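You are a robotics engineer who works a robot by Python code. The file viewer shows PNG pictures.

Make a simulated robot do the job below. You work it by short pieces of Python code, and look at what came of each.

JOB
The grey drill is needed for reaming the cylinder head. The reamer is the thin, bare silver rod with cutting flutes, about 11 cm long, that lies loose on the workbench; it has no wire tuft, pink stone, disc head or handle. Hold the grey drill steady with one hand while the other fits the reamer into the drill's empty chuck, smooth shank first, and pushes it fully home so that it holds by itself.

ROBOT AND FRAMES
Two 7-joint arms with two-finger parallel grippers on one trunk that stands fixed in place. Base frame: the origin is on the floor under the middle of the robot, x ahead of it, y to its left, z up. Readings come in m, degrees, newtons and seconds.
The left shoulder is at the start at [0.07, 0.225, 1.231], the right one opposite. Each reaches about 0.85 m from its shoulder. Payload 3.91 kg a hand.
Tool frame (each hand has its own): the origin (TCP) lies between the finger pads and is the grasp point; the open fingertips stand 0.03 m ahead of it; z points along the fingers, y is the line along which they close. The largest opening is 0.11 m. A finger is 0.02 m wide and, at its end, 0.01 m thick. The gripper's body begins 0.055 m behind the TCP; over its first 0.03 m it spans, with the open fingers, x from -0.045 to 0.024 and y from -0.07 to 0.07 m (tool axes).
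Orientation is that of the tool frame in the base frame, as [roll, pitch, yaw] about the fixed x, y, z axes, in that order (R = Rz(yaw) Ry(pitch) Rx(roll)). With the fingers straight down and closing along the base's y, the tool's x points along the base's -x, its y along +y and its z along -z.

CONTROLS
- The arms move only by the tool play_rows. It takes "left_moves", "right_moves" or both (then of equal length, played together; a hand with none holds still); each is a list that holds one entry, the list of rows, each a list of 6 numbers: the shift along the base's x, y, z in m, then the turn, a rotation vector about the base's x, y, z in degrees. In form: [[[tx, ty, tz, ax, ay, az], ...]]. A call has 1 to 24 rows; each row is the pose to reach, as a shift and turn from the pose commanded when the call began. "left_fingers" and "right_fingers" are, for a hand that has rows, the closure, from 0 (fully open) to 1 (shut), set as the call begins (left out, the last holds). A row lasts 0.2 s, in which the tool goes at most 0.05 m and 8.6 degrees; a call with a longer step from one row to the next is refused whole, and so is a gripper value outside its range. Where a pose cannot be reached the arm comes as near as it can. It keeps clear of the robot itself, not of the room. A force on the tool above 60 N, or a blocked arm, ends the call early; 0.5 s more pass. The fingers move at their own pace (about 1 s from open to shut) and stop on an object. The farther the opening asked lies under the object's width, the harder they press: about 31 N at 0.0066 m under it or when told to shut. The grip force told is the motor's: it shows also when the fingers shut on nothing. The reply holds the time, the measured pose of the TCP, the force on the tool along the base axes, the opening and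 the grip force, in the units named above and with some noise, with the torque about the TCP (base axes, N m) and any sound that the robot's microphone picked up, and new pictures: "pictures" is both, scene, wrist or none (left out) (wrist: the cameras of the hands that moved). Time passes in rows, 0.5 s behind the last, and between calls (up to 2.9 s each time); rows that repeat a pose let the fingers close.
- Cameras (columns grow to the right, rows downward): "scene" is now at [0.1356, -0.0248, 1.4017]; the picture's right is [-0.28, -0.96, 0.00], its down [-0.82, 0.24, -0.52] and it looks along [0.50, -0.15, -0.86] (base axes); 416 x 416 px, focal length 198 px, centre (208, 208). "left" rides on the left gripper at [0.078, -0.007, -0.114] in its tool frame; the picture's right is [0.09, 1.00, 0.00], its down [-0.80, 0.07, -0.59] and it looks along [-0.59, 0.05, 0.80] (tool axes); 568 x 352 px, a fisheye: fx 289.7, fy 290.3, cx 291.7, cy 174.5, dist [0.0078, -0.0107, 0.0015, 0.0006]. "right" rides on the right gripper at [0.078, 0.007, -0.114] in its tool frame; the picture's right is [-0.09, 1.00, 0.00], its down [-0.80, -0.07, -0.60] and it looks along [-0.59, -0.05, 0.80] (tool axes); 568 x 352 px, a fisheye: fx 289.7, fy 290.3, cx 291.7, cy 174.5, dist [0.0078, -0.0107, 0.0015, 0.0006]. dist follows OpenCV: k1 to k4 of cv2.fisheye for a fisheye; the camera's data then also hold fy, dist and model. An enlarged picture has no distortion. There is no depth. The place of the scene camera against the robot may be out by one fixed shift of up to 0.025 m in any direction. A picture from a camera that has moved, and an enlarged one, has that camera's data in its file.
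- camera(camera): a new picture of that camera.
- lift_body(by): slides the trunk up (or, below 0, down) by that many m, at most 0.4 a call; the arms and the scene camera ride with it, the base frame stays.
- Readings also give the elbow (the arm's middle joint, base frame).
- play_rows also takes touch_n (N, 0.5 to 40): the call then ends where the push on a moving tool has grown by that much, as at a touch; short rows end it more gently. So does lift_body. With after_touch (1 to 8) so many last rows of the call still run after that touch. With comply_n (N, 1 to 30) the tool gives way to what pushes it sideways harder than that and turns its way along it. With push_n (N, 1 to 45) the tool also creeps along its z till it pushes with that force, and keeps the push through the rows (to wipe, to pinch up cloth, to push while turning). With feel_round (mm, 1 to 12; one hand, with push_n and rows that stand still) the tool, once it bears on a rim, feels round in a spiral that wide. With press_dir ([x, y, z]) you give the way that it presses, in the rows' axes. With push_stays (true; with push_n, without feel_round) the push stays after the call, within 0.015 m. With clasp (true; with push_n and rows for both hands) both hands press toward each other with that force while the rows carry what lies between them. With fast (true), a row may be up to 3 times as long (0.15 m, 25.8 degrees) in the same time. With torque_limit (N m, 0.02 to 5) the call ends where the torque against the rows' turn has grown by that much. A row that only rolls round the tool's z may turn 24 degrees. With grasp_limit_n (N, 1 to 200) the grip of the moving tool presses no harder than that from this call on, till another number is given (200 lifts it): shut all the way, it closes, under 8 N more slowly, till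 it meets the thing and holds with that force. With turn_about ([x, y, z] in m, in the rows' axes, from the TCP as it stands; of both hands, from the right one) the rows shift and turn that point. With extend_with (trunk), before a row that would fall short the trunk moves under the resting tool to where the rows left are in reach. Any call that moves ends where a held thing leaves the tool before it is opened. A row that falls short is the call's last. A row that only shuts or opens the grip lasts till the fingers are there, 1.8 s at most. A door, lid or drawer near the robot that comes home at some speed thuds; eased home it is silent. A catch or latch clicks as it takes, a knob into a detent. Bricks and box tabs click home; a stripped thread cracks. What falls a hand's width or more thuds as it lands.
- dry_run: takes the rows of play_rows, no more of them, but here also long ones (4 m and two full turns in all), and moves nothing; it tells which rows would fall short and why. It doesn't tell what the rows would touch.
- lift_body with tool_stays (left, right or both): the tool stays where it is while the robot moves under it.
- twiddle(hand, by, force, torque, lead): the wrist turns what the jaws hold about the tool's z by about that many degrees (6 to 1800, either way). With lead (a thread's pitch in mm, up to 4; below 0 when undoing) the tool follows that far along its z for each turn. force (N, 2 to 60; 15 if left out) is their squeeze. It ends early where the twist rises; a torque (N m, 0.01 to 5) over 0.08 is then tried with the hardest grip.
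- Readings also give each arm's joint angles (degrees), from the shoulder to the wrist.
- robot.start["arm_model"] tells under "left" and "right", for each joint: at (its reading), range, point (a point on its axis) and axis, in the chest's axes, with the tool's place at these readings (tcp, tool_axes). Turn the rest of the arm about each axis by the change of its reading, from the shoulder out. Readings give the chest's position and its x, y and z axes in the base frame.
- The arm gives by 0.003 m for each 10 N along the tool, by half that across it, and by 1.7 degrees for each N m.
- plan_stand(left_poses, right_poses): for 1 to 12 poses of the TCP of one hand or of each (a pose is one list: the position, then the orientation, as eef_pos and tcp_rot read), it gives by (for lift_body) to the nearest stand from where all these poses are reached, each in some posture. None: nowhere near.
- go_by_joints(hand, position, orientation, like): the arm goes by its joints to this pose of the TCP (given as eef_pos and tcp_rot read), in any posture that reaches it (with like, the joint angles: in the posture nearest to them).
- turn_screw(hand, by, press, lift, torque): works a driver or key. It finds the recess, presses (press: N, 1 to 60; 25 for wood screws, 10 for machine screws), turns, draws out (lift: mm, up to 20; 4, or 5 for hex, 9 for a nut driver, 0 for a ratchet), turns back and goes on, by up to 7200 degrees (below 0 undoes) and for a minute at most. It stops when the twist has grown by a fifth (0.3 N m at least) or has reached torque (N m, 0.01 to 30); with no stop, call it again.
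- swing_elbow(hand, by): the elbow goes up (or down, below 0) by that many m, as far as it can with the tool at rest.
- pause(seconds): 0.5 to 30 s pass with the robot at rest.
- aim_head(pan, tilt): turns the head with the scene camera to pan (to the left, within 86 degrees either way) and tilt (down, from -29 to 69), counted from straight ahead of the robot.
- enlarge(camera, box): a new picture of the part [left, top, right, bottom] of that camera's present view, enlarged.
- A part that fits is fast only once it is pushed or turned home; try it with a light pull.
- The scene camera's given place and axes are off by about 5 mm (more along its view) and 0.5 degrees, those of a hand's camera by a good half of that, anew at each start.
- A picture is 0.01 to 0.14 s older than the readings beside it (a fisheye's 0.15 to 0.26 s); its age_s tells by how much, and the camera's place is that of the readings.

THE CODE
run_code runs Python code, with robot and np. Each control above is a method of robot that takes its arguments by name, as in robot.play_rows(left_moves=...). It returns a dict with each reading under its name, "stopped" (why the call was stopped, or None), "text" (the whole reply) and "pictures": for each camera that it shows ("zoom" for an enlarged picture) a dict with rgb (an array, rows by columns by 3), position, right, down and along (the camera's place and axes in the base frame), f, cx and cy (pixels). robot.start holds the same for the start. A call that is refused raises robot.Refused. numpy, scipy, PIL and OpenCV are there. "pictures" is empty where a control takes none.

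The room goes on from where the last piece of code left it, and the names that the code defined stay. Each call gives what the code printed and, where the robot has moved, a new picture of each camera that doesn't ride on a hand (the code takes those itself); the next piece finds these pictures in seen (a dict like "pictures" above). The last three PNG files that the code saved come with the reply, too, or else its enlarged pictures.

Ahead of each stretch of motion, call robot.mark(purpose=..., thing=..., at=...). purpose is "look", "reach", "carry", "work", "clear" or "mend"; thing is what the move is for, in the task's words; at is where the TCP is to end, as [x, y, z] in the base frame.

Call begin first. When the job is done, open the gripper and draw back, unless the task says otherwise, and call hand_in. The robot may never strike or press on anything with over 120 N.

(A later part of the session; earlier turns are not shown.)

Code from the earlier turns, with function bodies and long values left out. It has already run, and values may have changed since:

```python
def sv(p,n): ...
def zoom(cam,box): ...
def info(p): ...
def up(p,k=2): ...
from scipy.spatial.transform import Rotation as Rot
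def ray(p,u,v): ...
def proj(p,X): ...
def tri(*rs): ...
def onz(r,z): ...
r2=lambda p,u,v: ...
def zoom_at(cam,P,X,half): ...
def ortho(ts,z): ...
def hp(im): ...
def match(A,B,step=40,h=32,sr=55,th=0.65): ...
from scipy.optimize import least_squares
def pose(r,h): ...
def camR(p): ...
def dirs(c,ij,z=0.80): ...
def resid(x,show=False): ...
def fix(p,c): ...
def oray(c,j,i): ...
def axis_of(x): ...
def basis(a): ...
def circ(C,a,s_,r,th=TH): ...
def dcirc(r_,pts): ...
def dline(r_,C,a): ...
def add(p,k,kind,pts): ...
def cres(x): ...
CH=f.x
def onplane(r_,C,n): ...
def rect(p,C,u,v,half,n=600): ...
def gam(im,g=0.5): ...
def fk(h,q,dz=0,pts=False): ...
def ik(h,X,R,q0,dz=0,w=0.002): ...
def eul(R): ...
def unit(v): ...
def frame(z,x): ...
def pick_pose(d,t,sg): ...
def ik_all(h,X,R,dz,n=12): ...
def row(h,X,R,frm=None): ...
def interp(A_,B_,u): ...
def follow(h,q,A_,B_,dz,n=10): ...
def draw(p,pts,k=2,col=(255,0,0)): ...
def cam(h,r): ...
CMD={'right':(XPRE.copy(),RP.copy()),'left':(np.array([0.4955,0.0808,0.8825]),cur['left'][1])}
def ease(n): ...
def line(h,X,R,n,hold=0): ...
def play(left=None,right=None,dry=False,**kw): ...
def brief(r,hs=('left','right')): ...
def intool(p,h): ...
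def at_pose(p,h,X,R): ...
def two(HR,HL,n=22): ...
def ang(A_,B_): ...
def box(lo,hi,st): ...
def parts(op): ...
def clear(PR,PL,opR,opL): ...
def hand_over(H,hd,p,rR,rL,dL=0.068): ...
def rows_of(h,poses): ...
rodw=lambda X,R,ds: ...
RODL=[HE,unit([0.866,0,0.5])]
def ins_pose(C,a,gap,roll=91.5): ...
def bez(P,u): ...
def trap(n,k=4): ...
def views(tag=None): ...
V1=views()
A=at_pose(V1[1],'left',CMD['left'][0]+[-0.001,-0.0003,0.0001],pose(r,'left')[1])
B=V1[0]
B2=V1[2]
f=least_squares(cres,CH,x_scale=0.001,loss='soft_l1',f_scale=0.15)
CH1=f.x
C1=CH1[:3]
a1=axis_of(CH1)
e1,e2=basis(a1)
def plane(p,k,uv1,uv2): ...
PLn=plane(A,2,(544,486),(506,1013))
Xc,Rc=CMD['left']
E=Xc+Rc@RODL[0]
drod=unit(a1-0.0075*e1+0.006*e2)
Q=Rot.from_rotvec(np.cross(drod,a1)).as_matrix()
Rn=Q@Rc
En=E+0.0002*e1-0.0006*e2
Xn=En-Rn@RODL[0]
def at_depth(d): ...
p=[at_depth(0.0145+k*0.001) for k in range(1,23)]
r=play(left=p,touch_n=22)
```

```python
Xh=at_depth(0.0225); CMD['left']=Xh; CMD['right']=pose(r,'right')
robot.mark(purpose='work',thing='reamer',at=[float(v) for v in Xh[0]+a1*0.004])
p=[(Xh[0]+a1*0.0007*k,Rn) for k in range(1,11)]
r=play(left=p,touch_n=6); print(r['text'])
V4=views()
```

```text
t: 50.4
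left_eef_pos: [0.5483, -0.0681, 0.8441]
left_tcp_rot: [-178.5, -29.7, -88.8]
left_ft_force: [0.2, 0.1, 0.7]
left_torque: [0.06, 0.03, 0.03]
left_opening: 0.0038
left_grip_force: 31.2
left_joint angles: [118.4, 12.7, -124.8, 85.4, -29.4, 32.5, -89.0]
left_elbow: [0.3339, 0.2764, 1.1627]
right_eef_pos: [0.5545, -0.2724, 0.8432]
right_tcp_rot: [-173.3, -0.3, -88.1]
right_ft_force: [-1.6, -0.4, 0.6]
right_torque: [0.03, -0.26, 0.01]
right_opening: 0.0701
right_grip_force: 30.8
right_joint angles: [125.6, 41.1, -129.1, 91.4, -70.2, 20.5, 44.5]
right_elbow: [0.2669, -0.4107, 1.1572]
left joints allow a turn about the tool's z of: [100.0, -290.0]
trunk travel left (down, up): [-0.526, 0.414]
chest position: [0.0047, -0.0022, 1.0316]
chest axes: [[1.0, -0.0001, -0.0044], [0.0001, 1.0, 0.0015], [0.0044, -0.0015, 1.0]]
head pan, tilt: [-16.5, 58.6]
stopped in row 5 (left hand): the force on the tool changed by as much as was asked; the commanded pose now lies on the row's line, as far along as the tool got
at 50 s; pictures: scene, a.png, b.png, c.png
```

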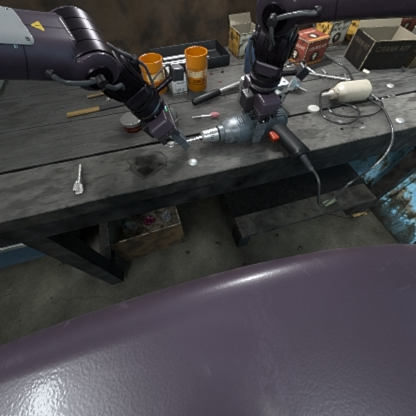

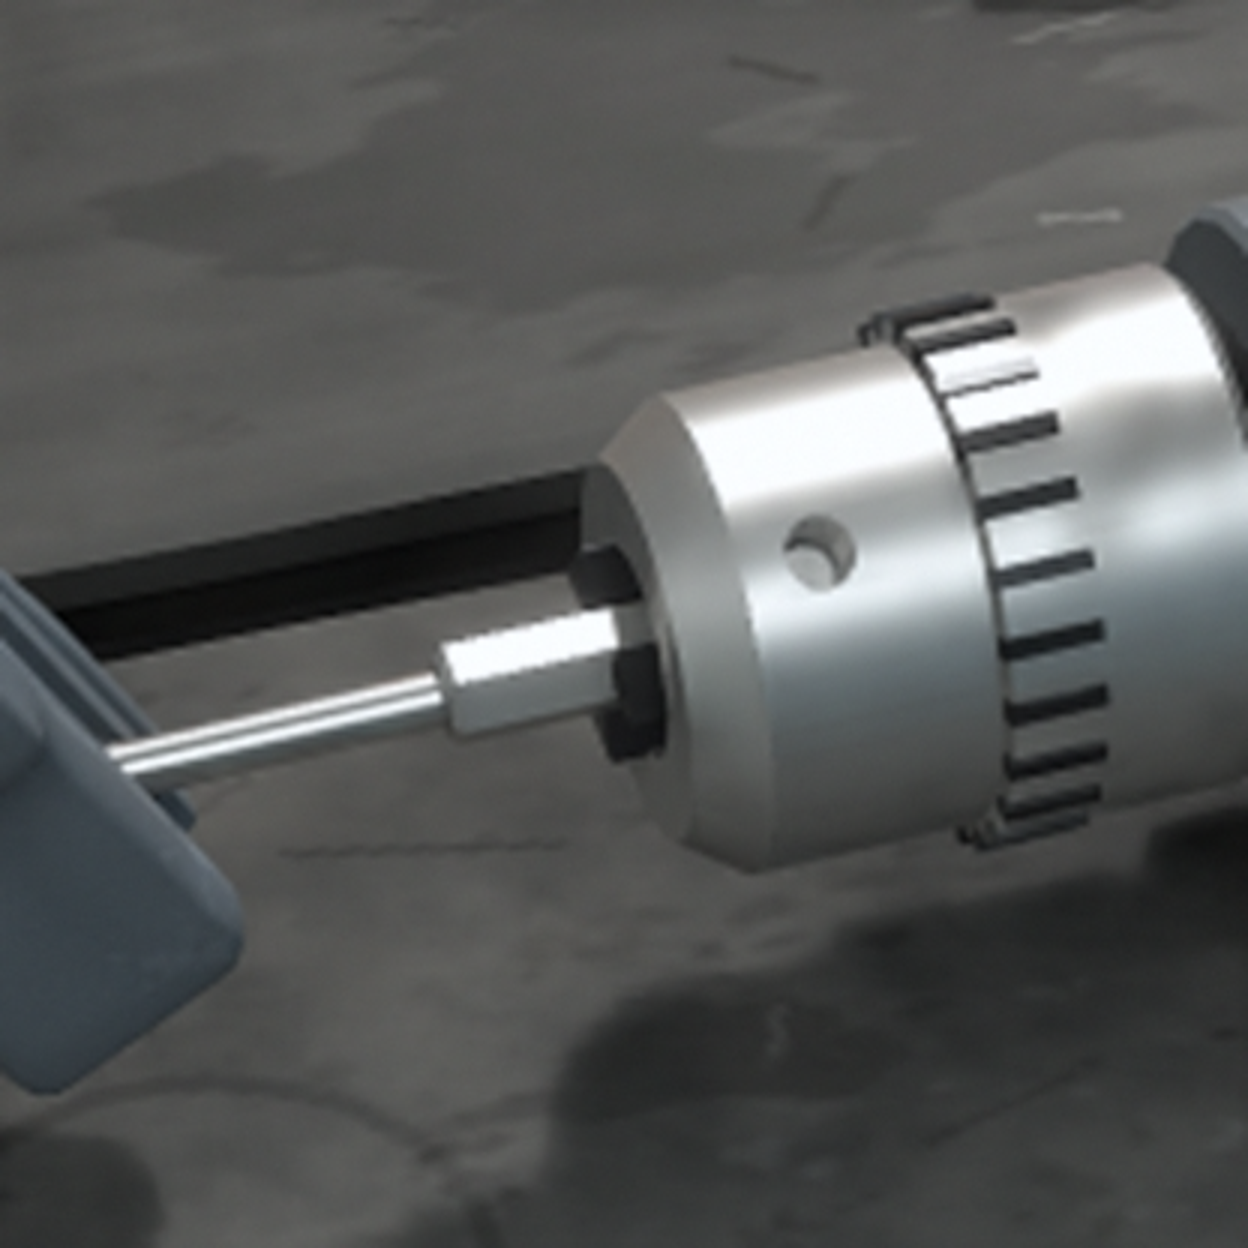

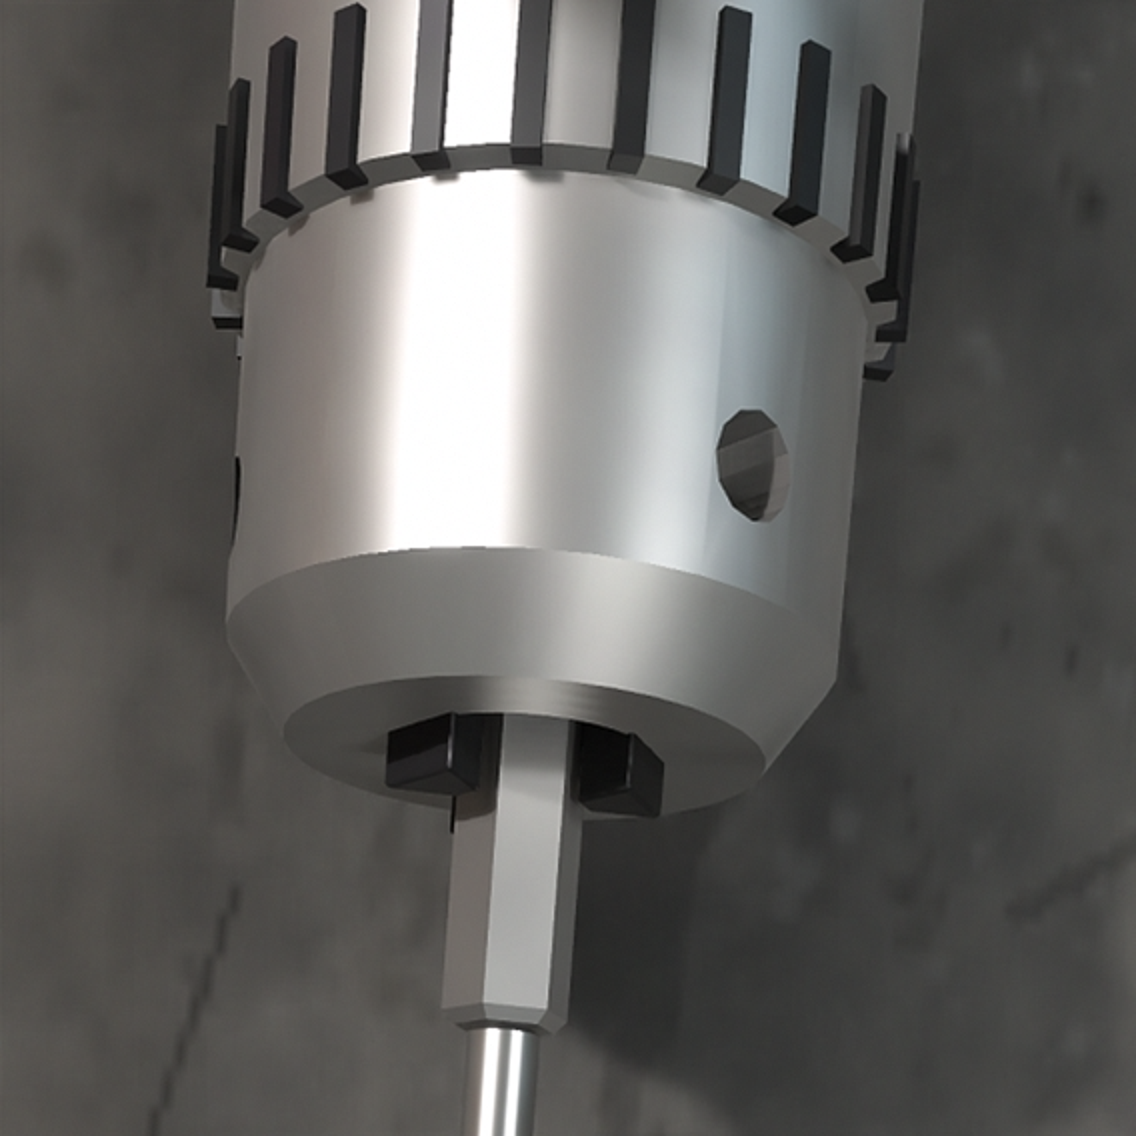

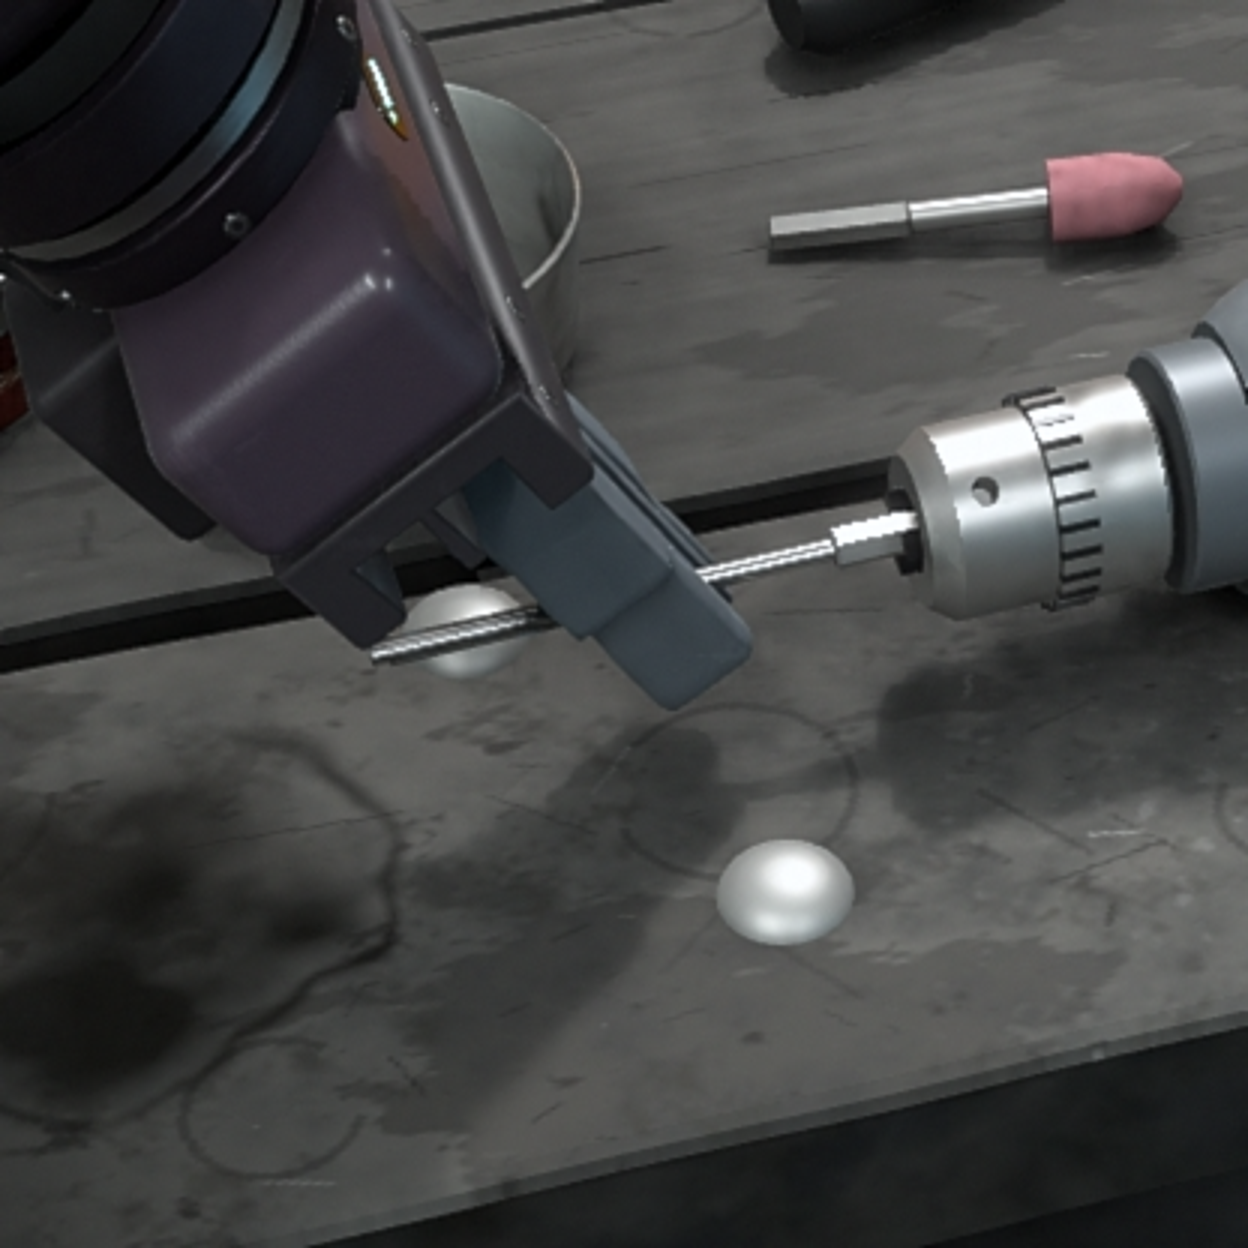

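```python
CMD['left']=pose(r,'left'); X,R=CMD['left']; tgt=X-0.11*R[:,2]
robot.mark(purpose='clear',thing='reamer',at=[float(v) for v in tgt])
r=play(left=[CMD['left']]*3+line('left',tgt,R,8),left_fingers=0.45); brief(r)
V5=views(); up(robot.camera(camera='left')['pictures']['left']).save('b.png')
```

```text
t 53.6 stopped None {}
left [0.5441, -0.014, 0.9381] [-178.4, -30.3, -88.9] F [0.7, -0.2, -0.4] T [0.02, 0.0, 0.02] open 0.0602 0.1 q [129.7, 21.7, -123.7, 89.5, -34.8, 42.4, -91.1] cmd [ 0.5443 -0.0137  0.9396]
right [0.5546, -0.2723, 0.8432] [-173.3, -0.4, -88.0] F [-2.8, -2.7, 0.8] T [0.01, -0.16, 0.03] open 0.0701 30.5 q [125.6, 41.0, -129.2, 91.3, -70.2, 20.6, 44.3] cmd [ 0.5546 -0.2724  0.8432]
at 54 s; pictures: scene, a.png, c.png, b.png
```

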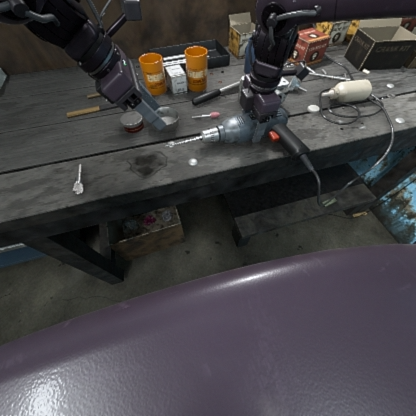

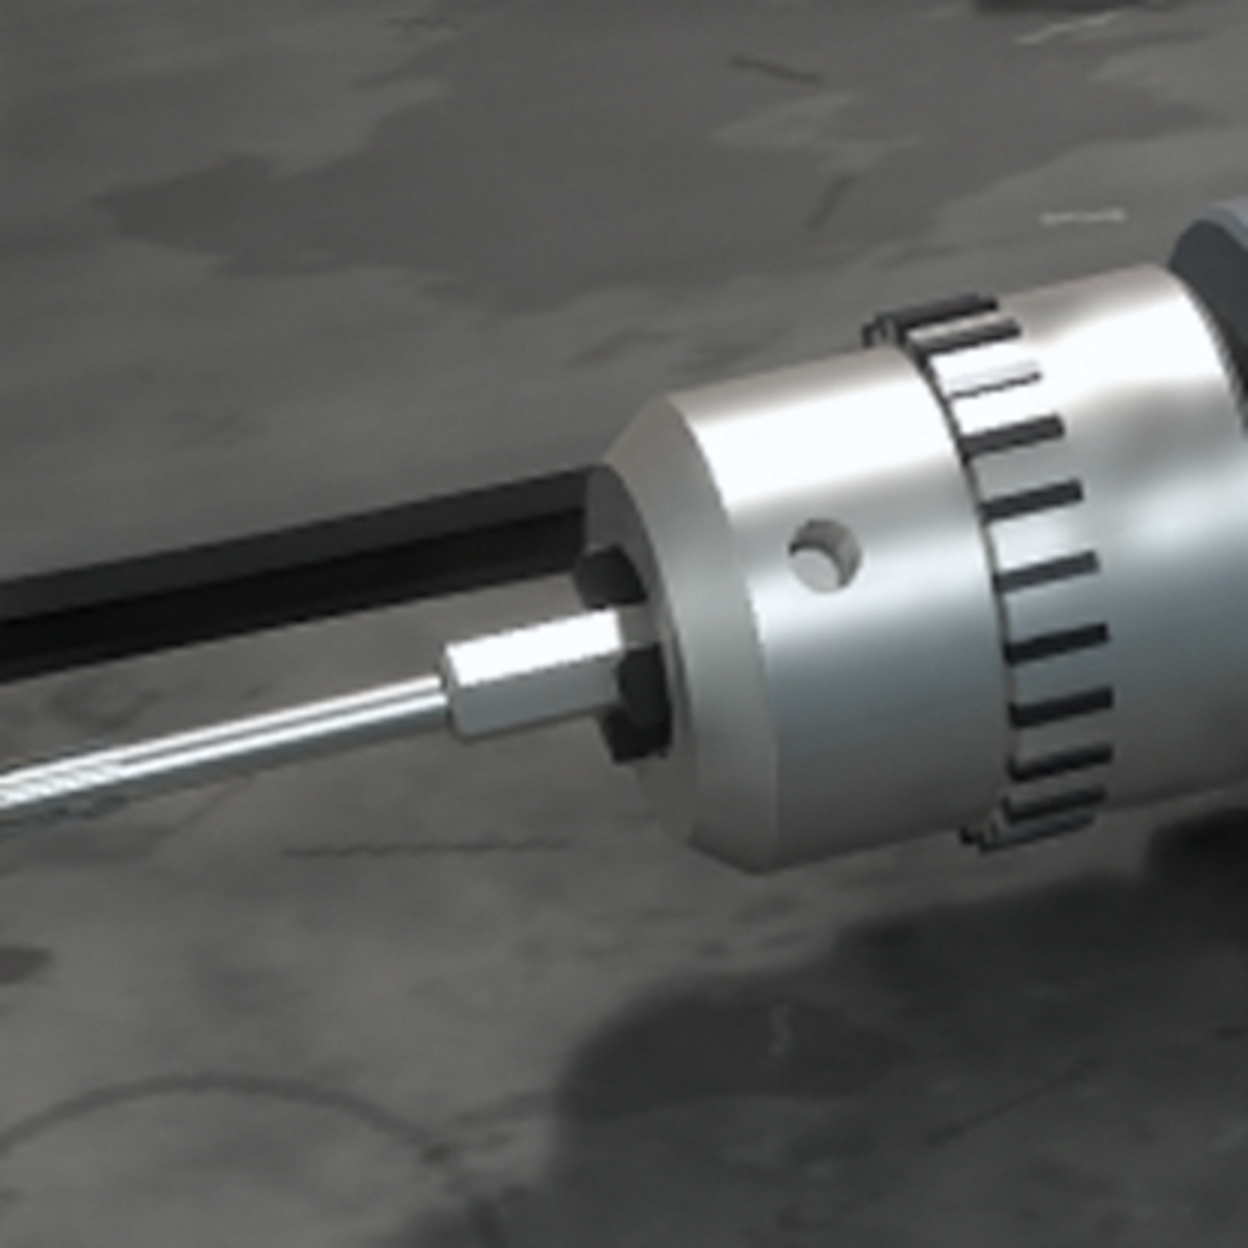

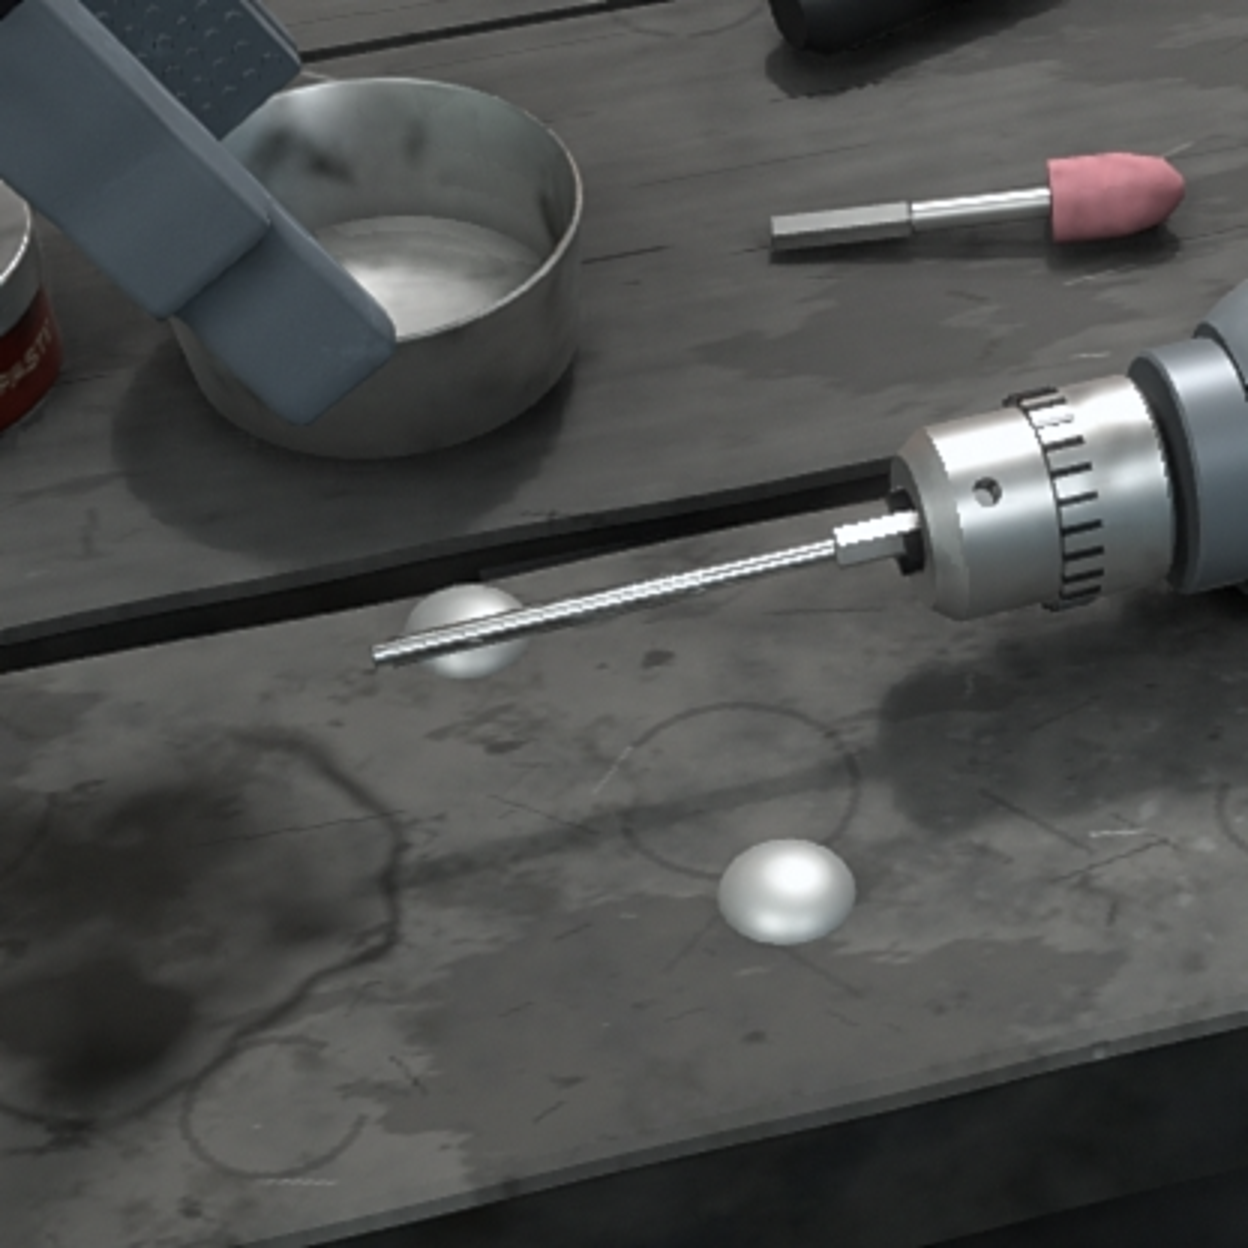

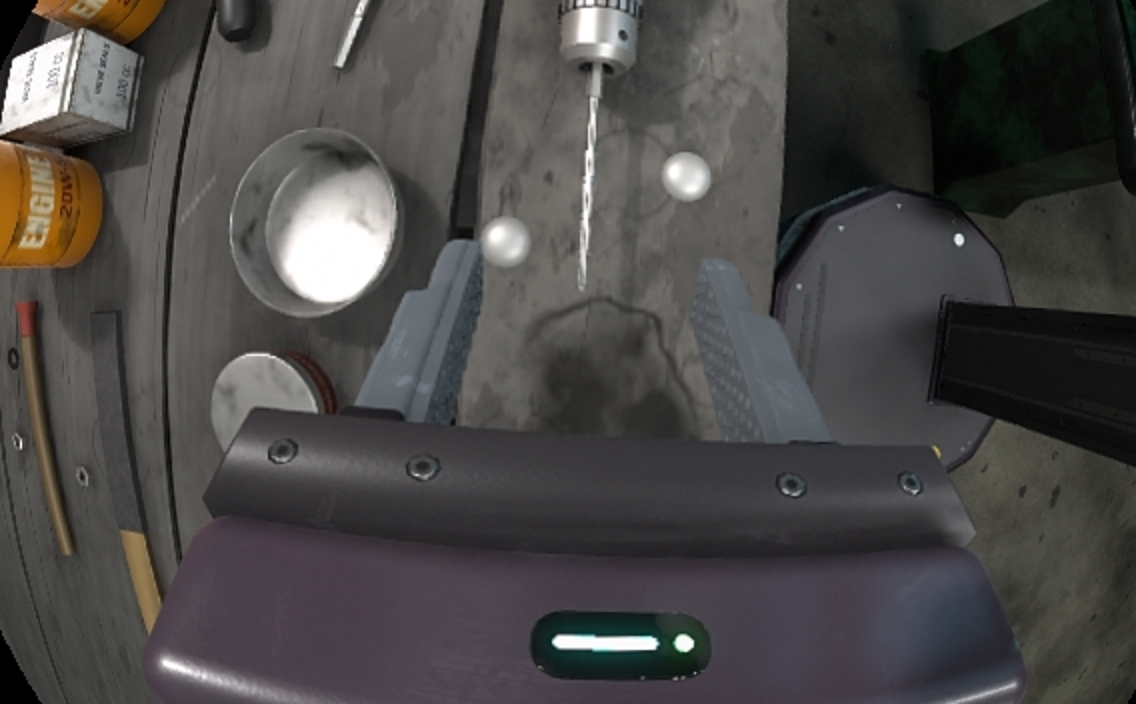

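```python
X,R=CMD['right']; tgt=X-0.125*R[:,2]
p=[CMD['right']]*3+line('right',tgt,R,8); d=play(right=p,dry=True); print(d)
robot.mark(purpose='clear',thing='grey drill',at=[float(v) for v in tgt])
if d.startswith('every'):
    r=play(right=p,right_fingers=0.09); print(r['text'])
    V6=views(); up(zoom('scene',[60,20,320,280]),3).save('b.png')
```

```text
every row is in reach
t: 56.7
left_eef_pos: [0.5442, -0.0137, 0.9376]
left_tcp_rot: [-178.4, -30.3, -88.9]
left_ft_force: [-0.4, 1.3, 0.1]
left_torque: [0.0, 0.0, 0.02]
left_opening: 0.0602
left_grip_force: 0.1
left_joint angles: [129.7, 21.7, -123.7, 89.5, -34.8, 42.3, -91.1]
left_elbow: [0.2964, 0.3195, 1.2034]
right_eef_pos: [0.54, -0.2728, 0.9667]
right_tcp_rot: [-173.3, -0.3, -87.8]
right_ft_force: [0.2, -0.2, 0.2]
right_torque: [0.0, -0.01, 0.04]
right_opening: 0.0999
right_grip_force: 0.0
right_joint angles: [142.9, 35.9, -134.3, 89.0, -77.7, 35.7, 40.5]
right_elbow: [0.2328, -0.3892, 1.2223]
right joints allow a turn about the tool's z of: [130.0, -210.0]
trunk travel left (down, up): [-0.526, 0.414]
chest position: [0.0044, -0.0006, 1.0309]
chest axes: [[1.0, 0.0, -0.0045], [0.0, 1.0, 0.0007], [0.0045, -0.0007, 1.0]]
head pan, tilt: [-16.5, 58.6]
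at 57 s; pictures: scene, a.png, c.png, b.png
```

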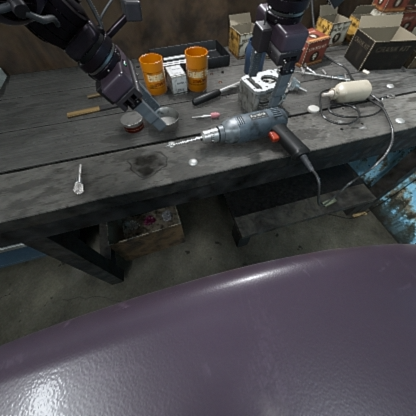

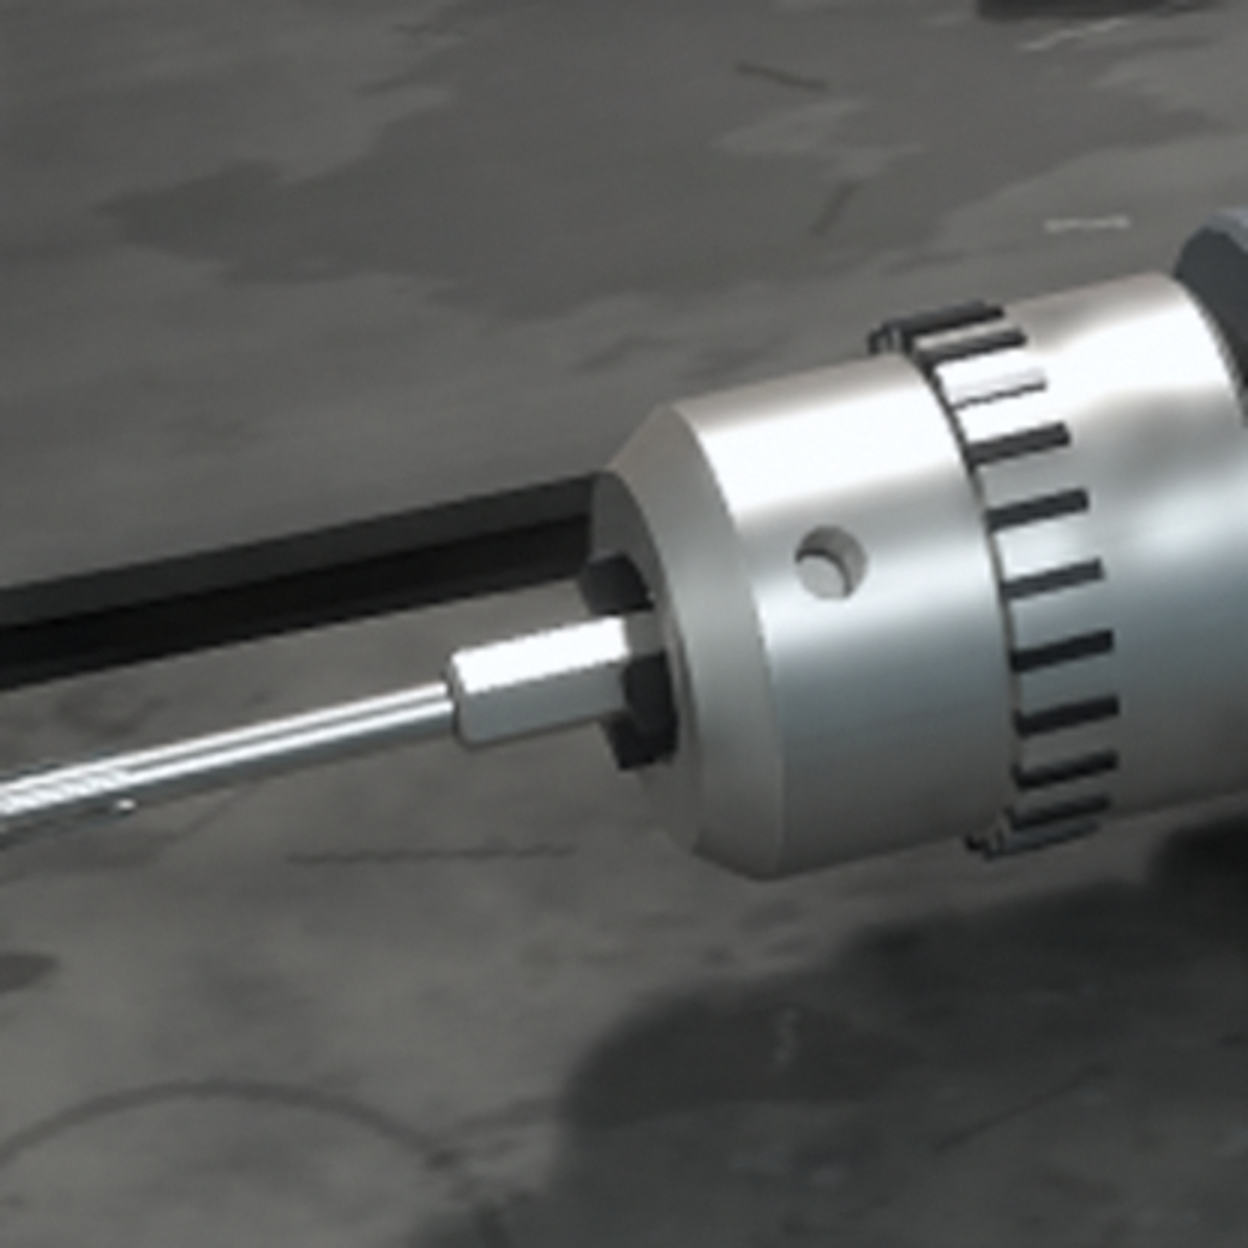

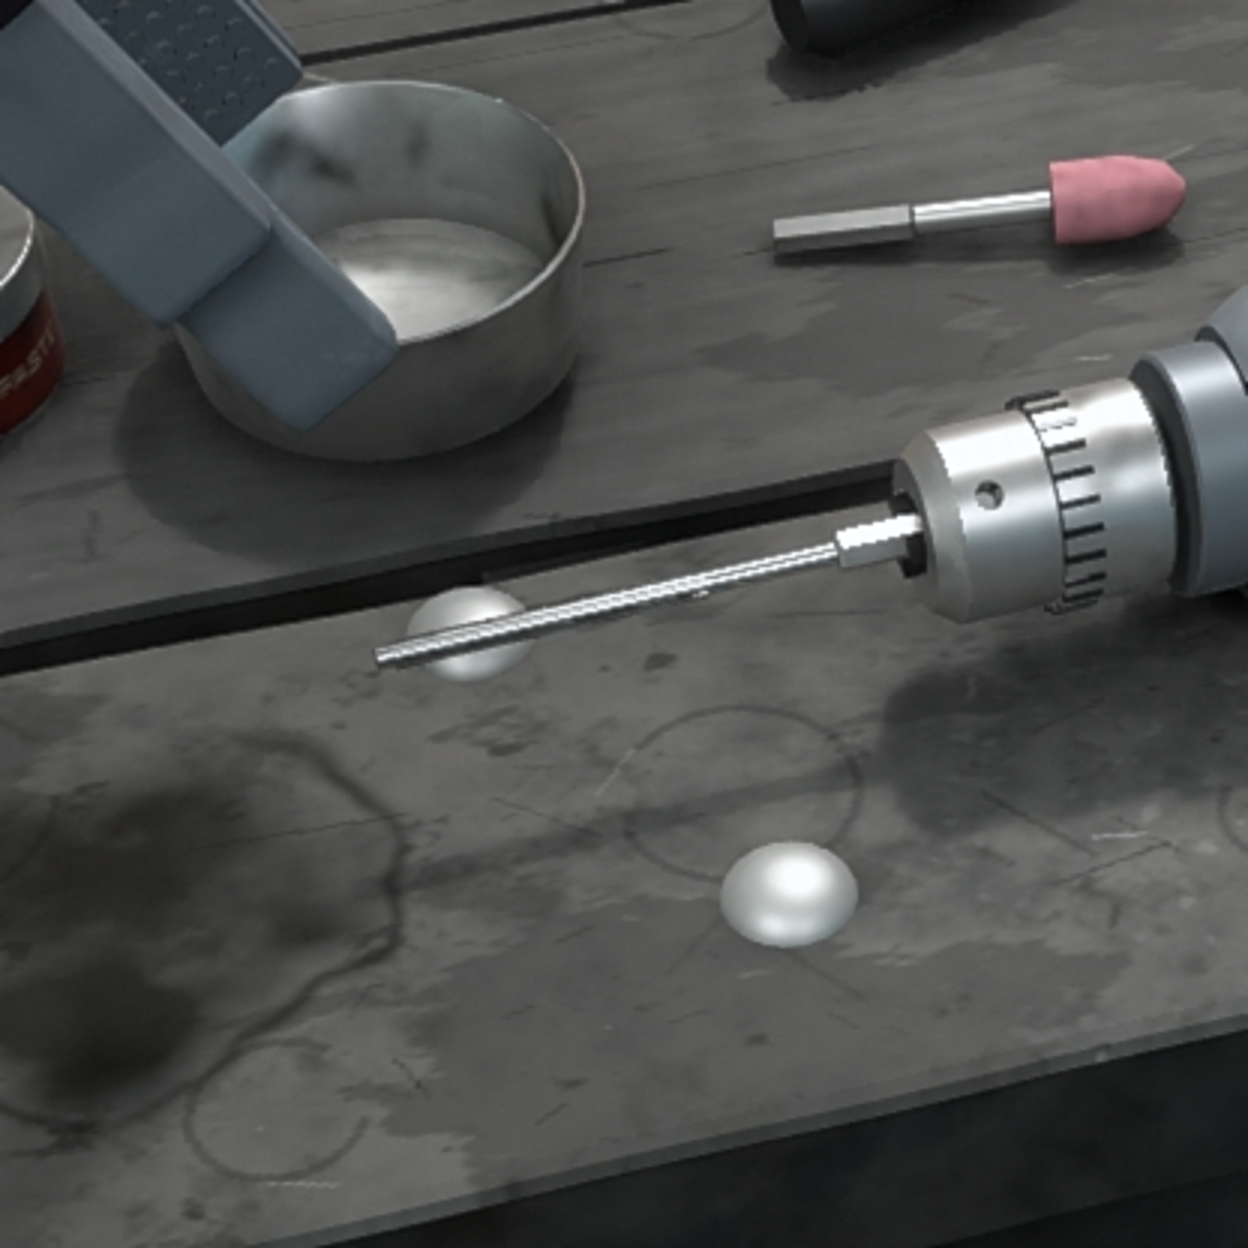

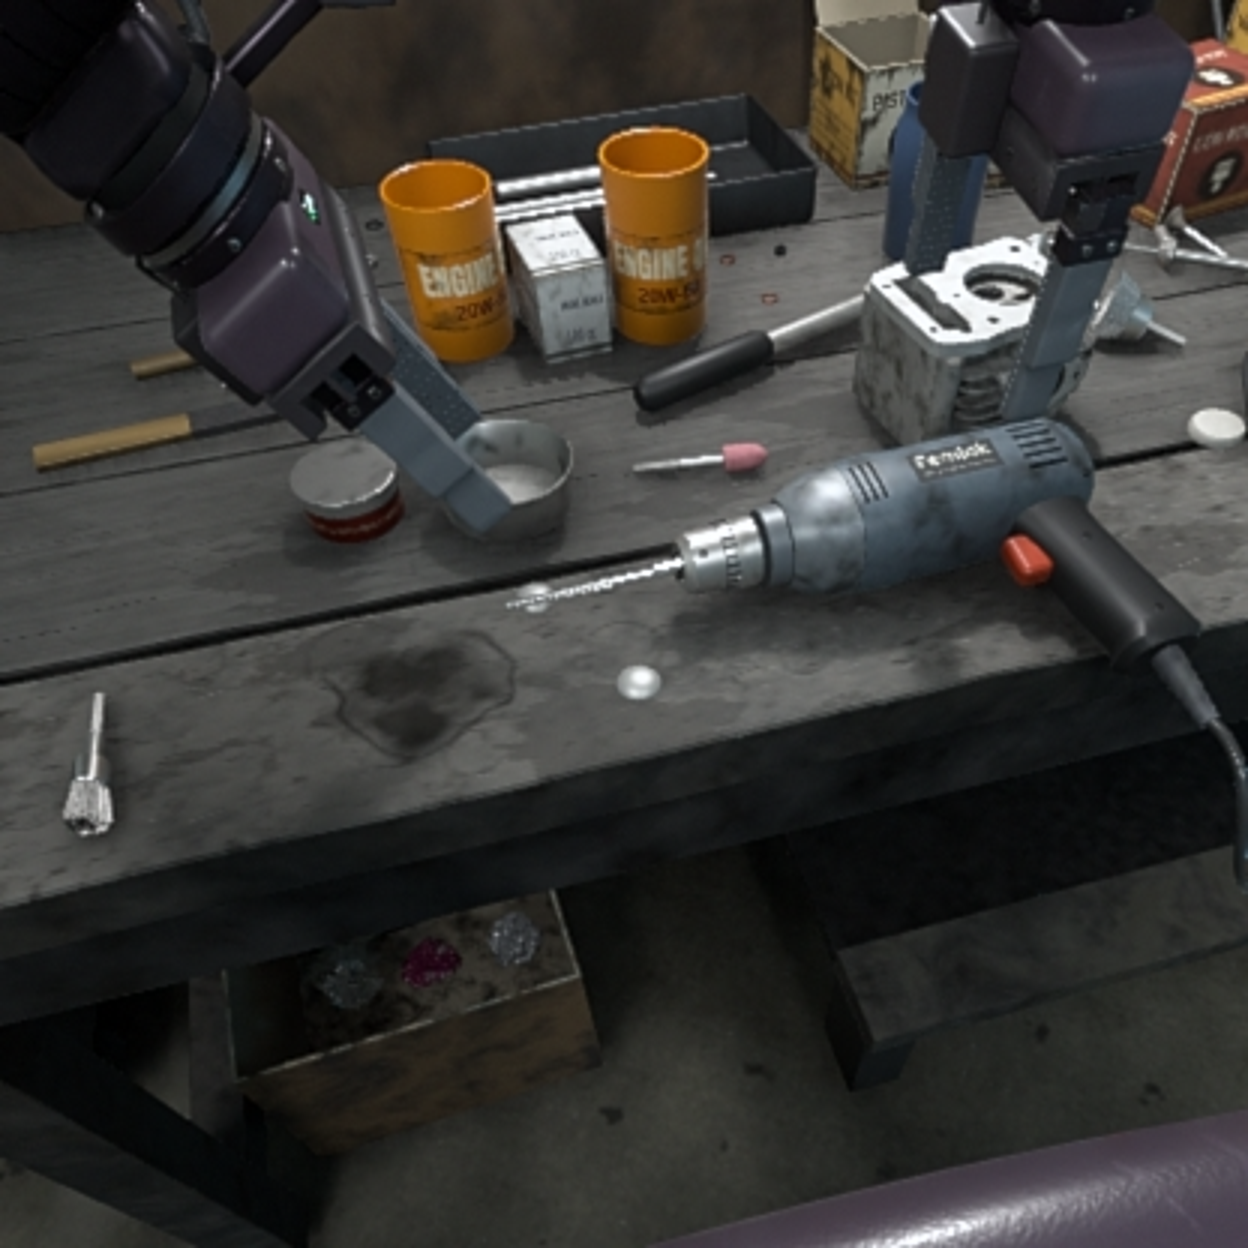

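Request:
hand_in()

```text
Handed in.
```

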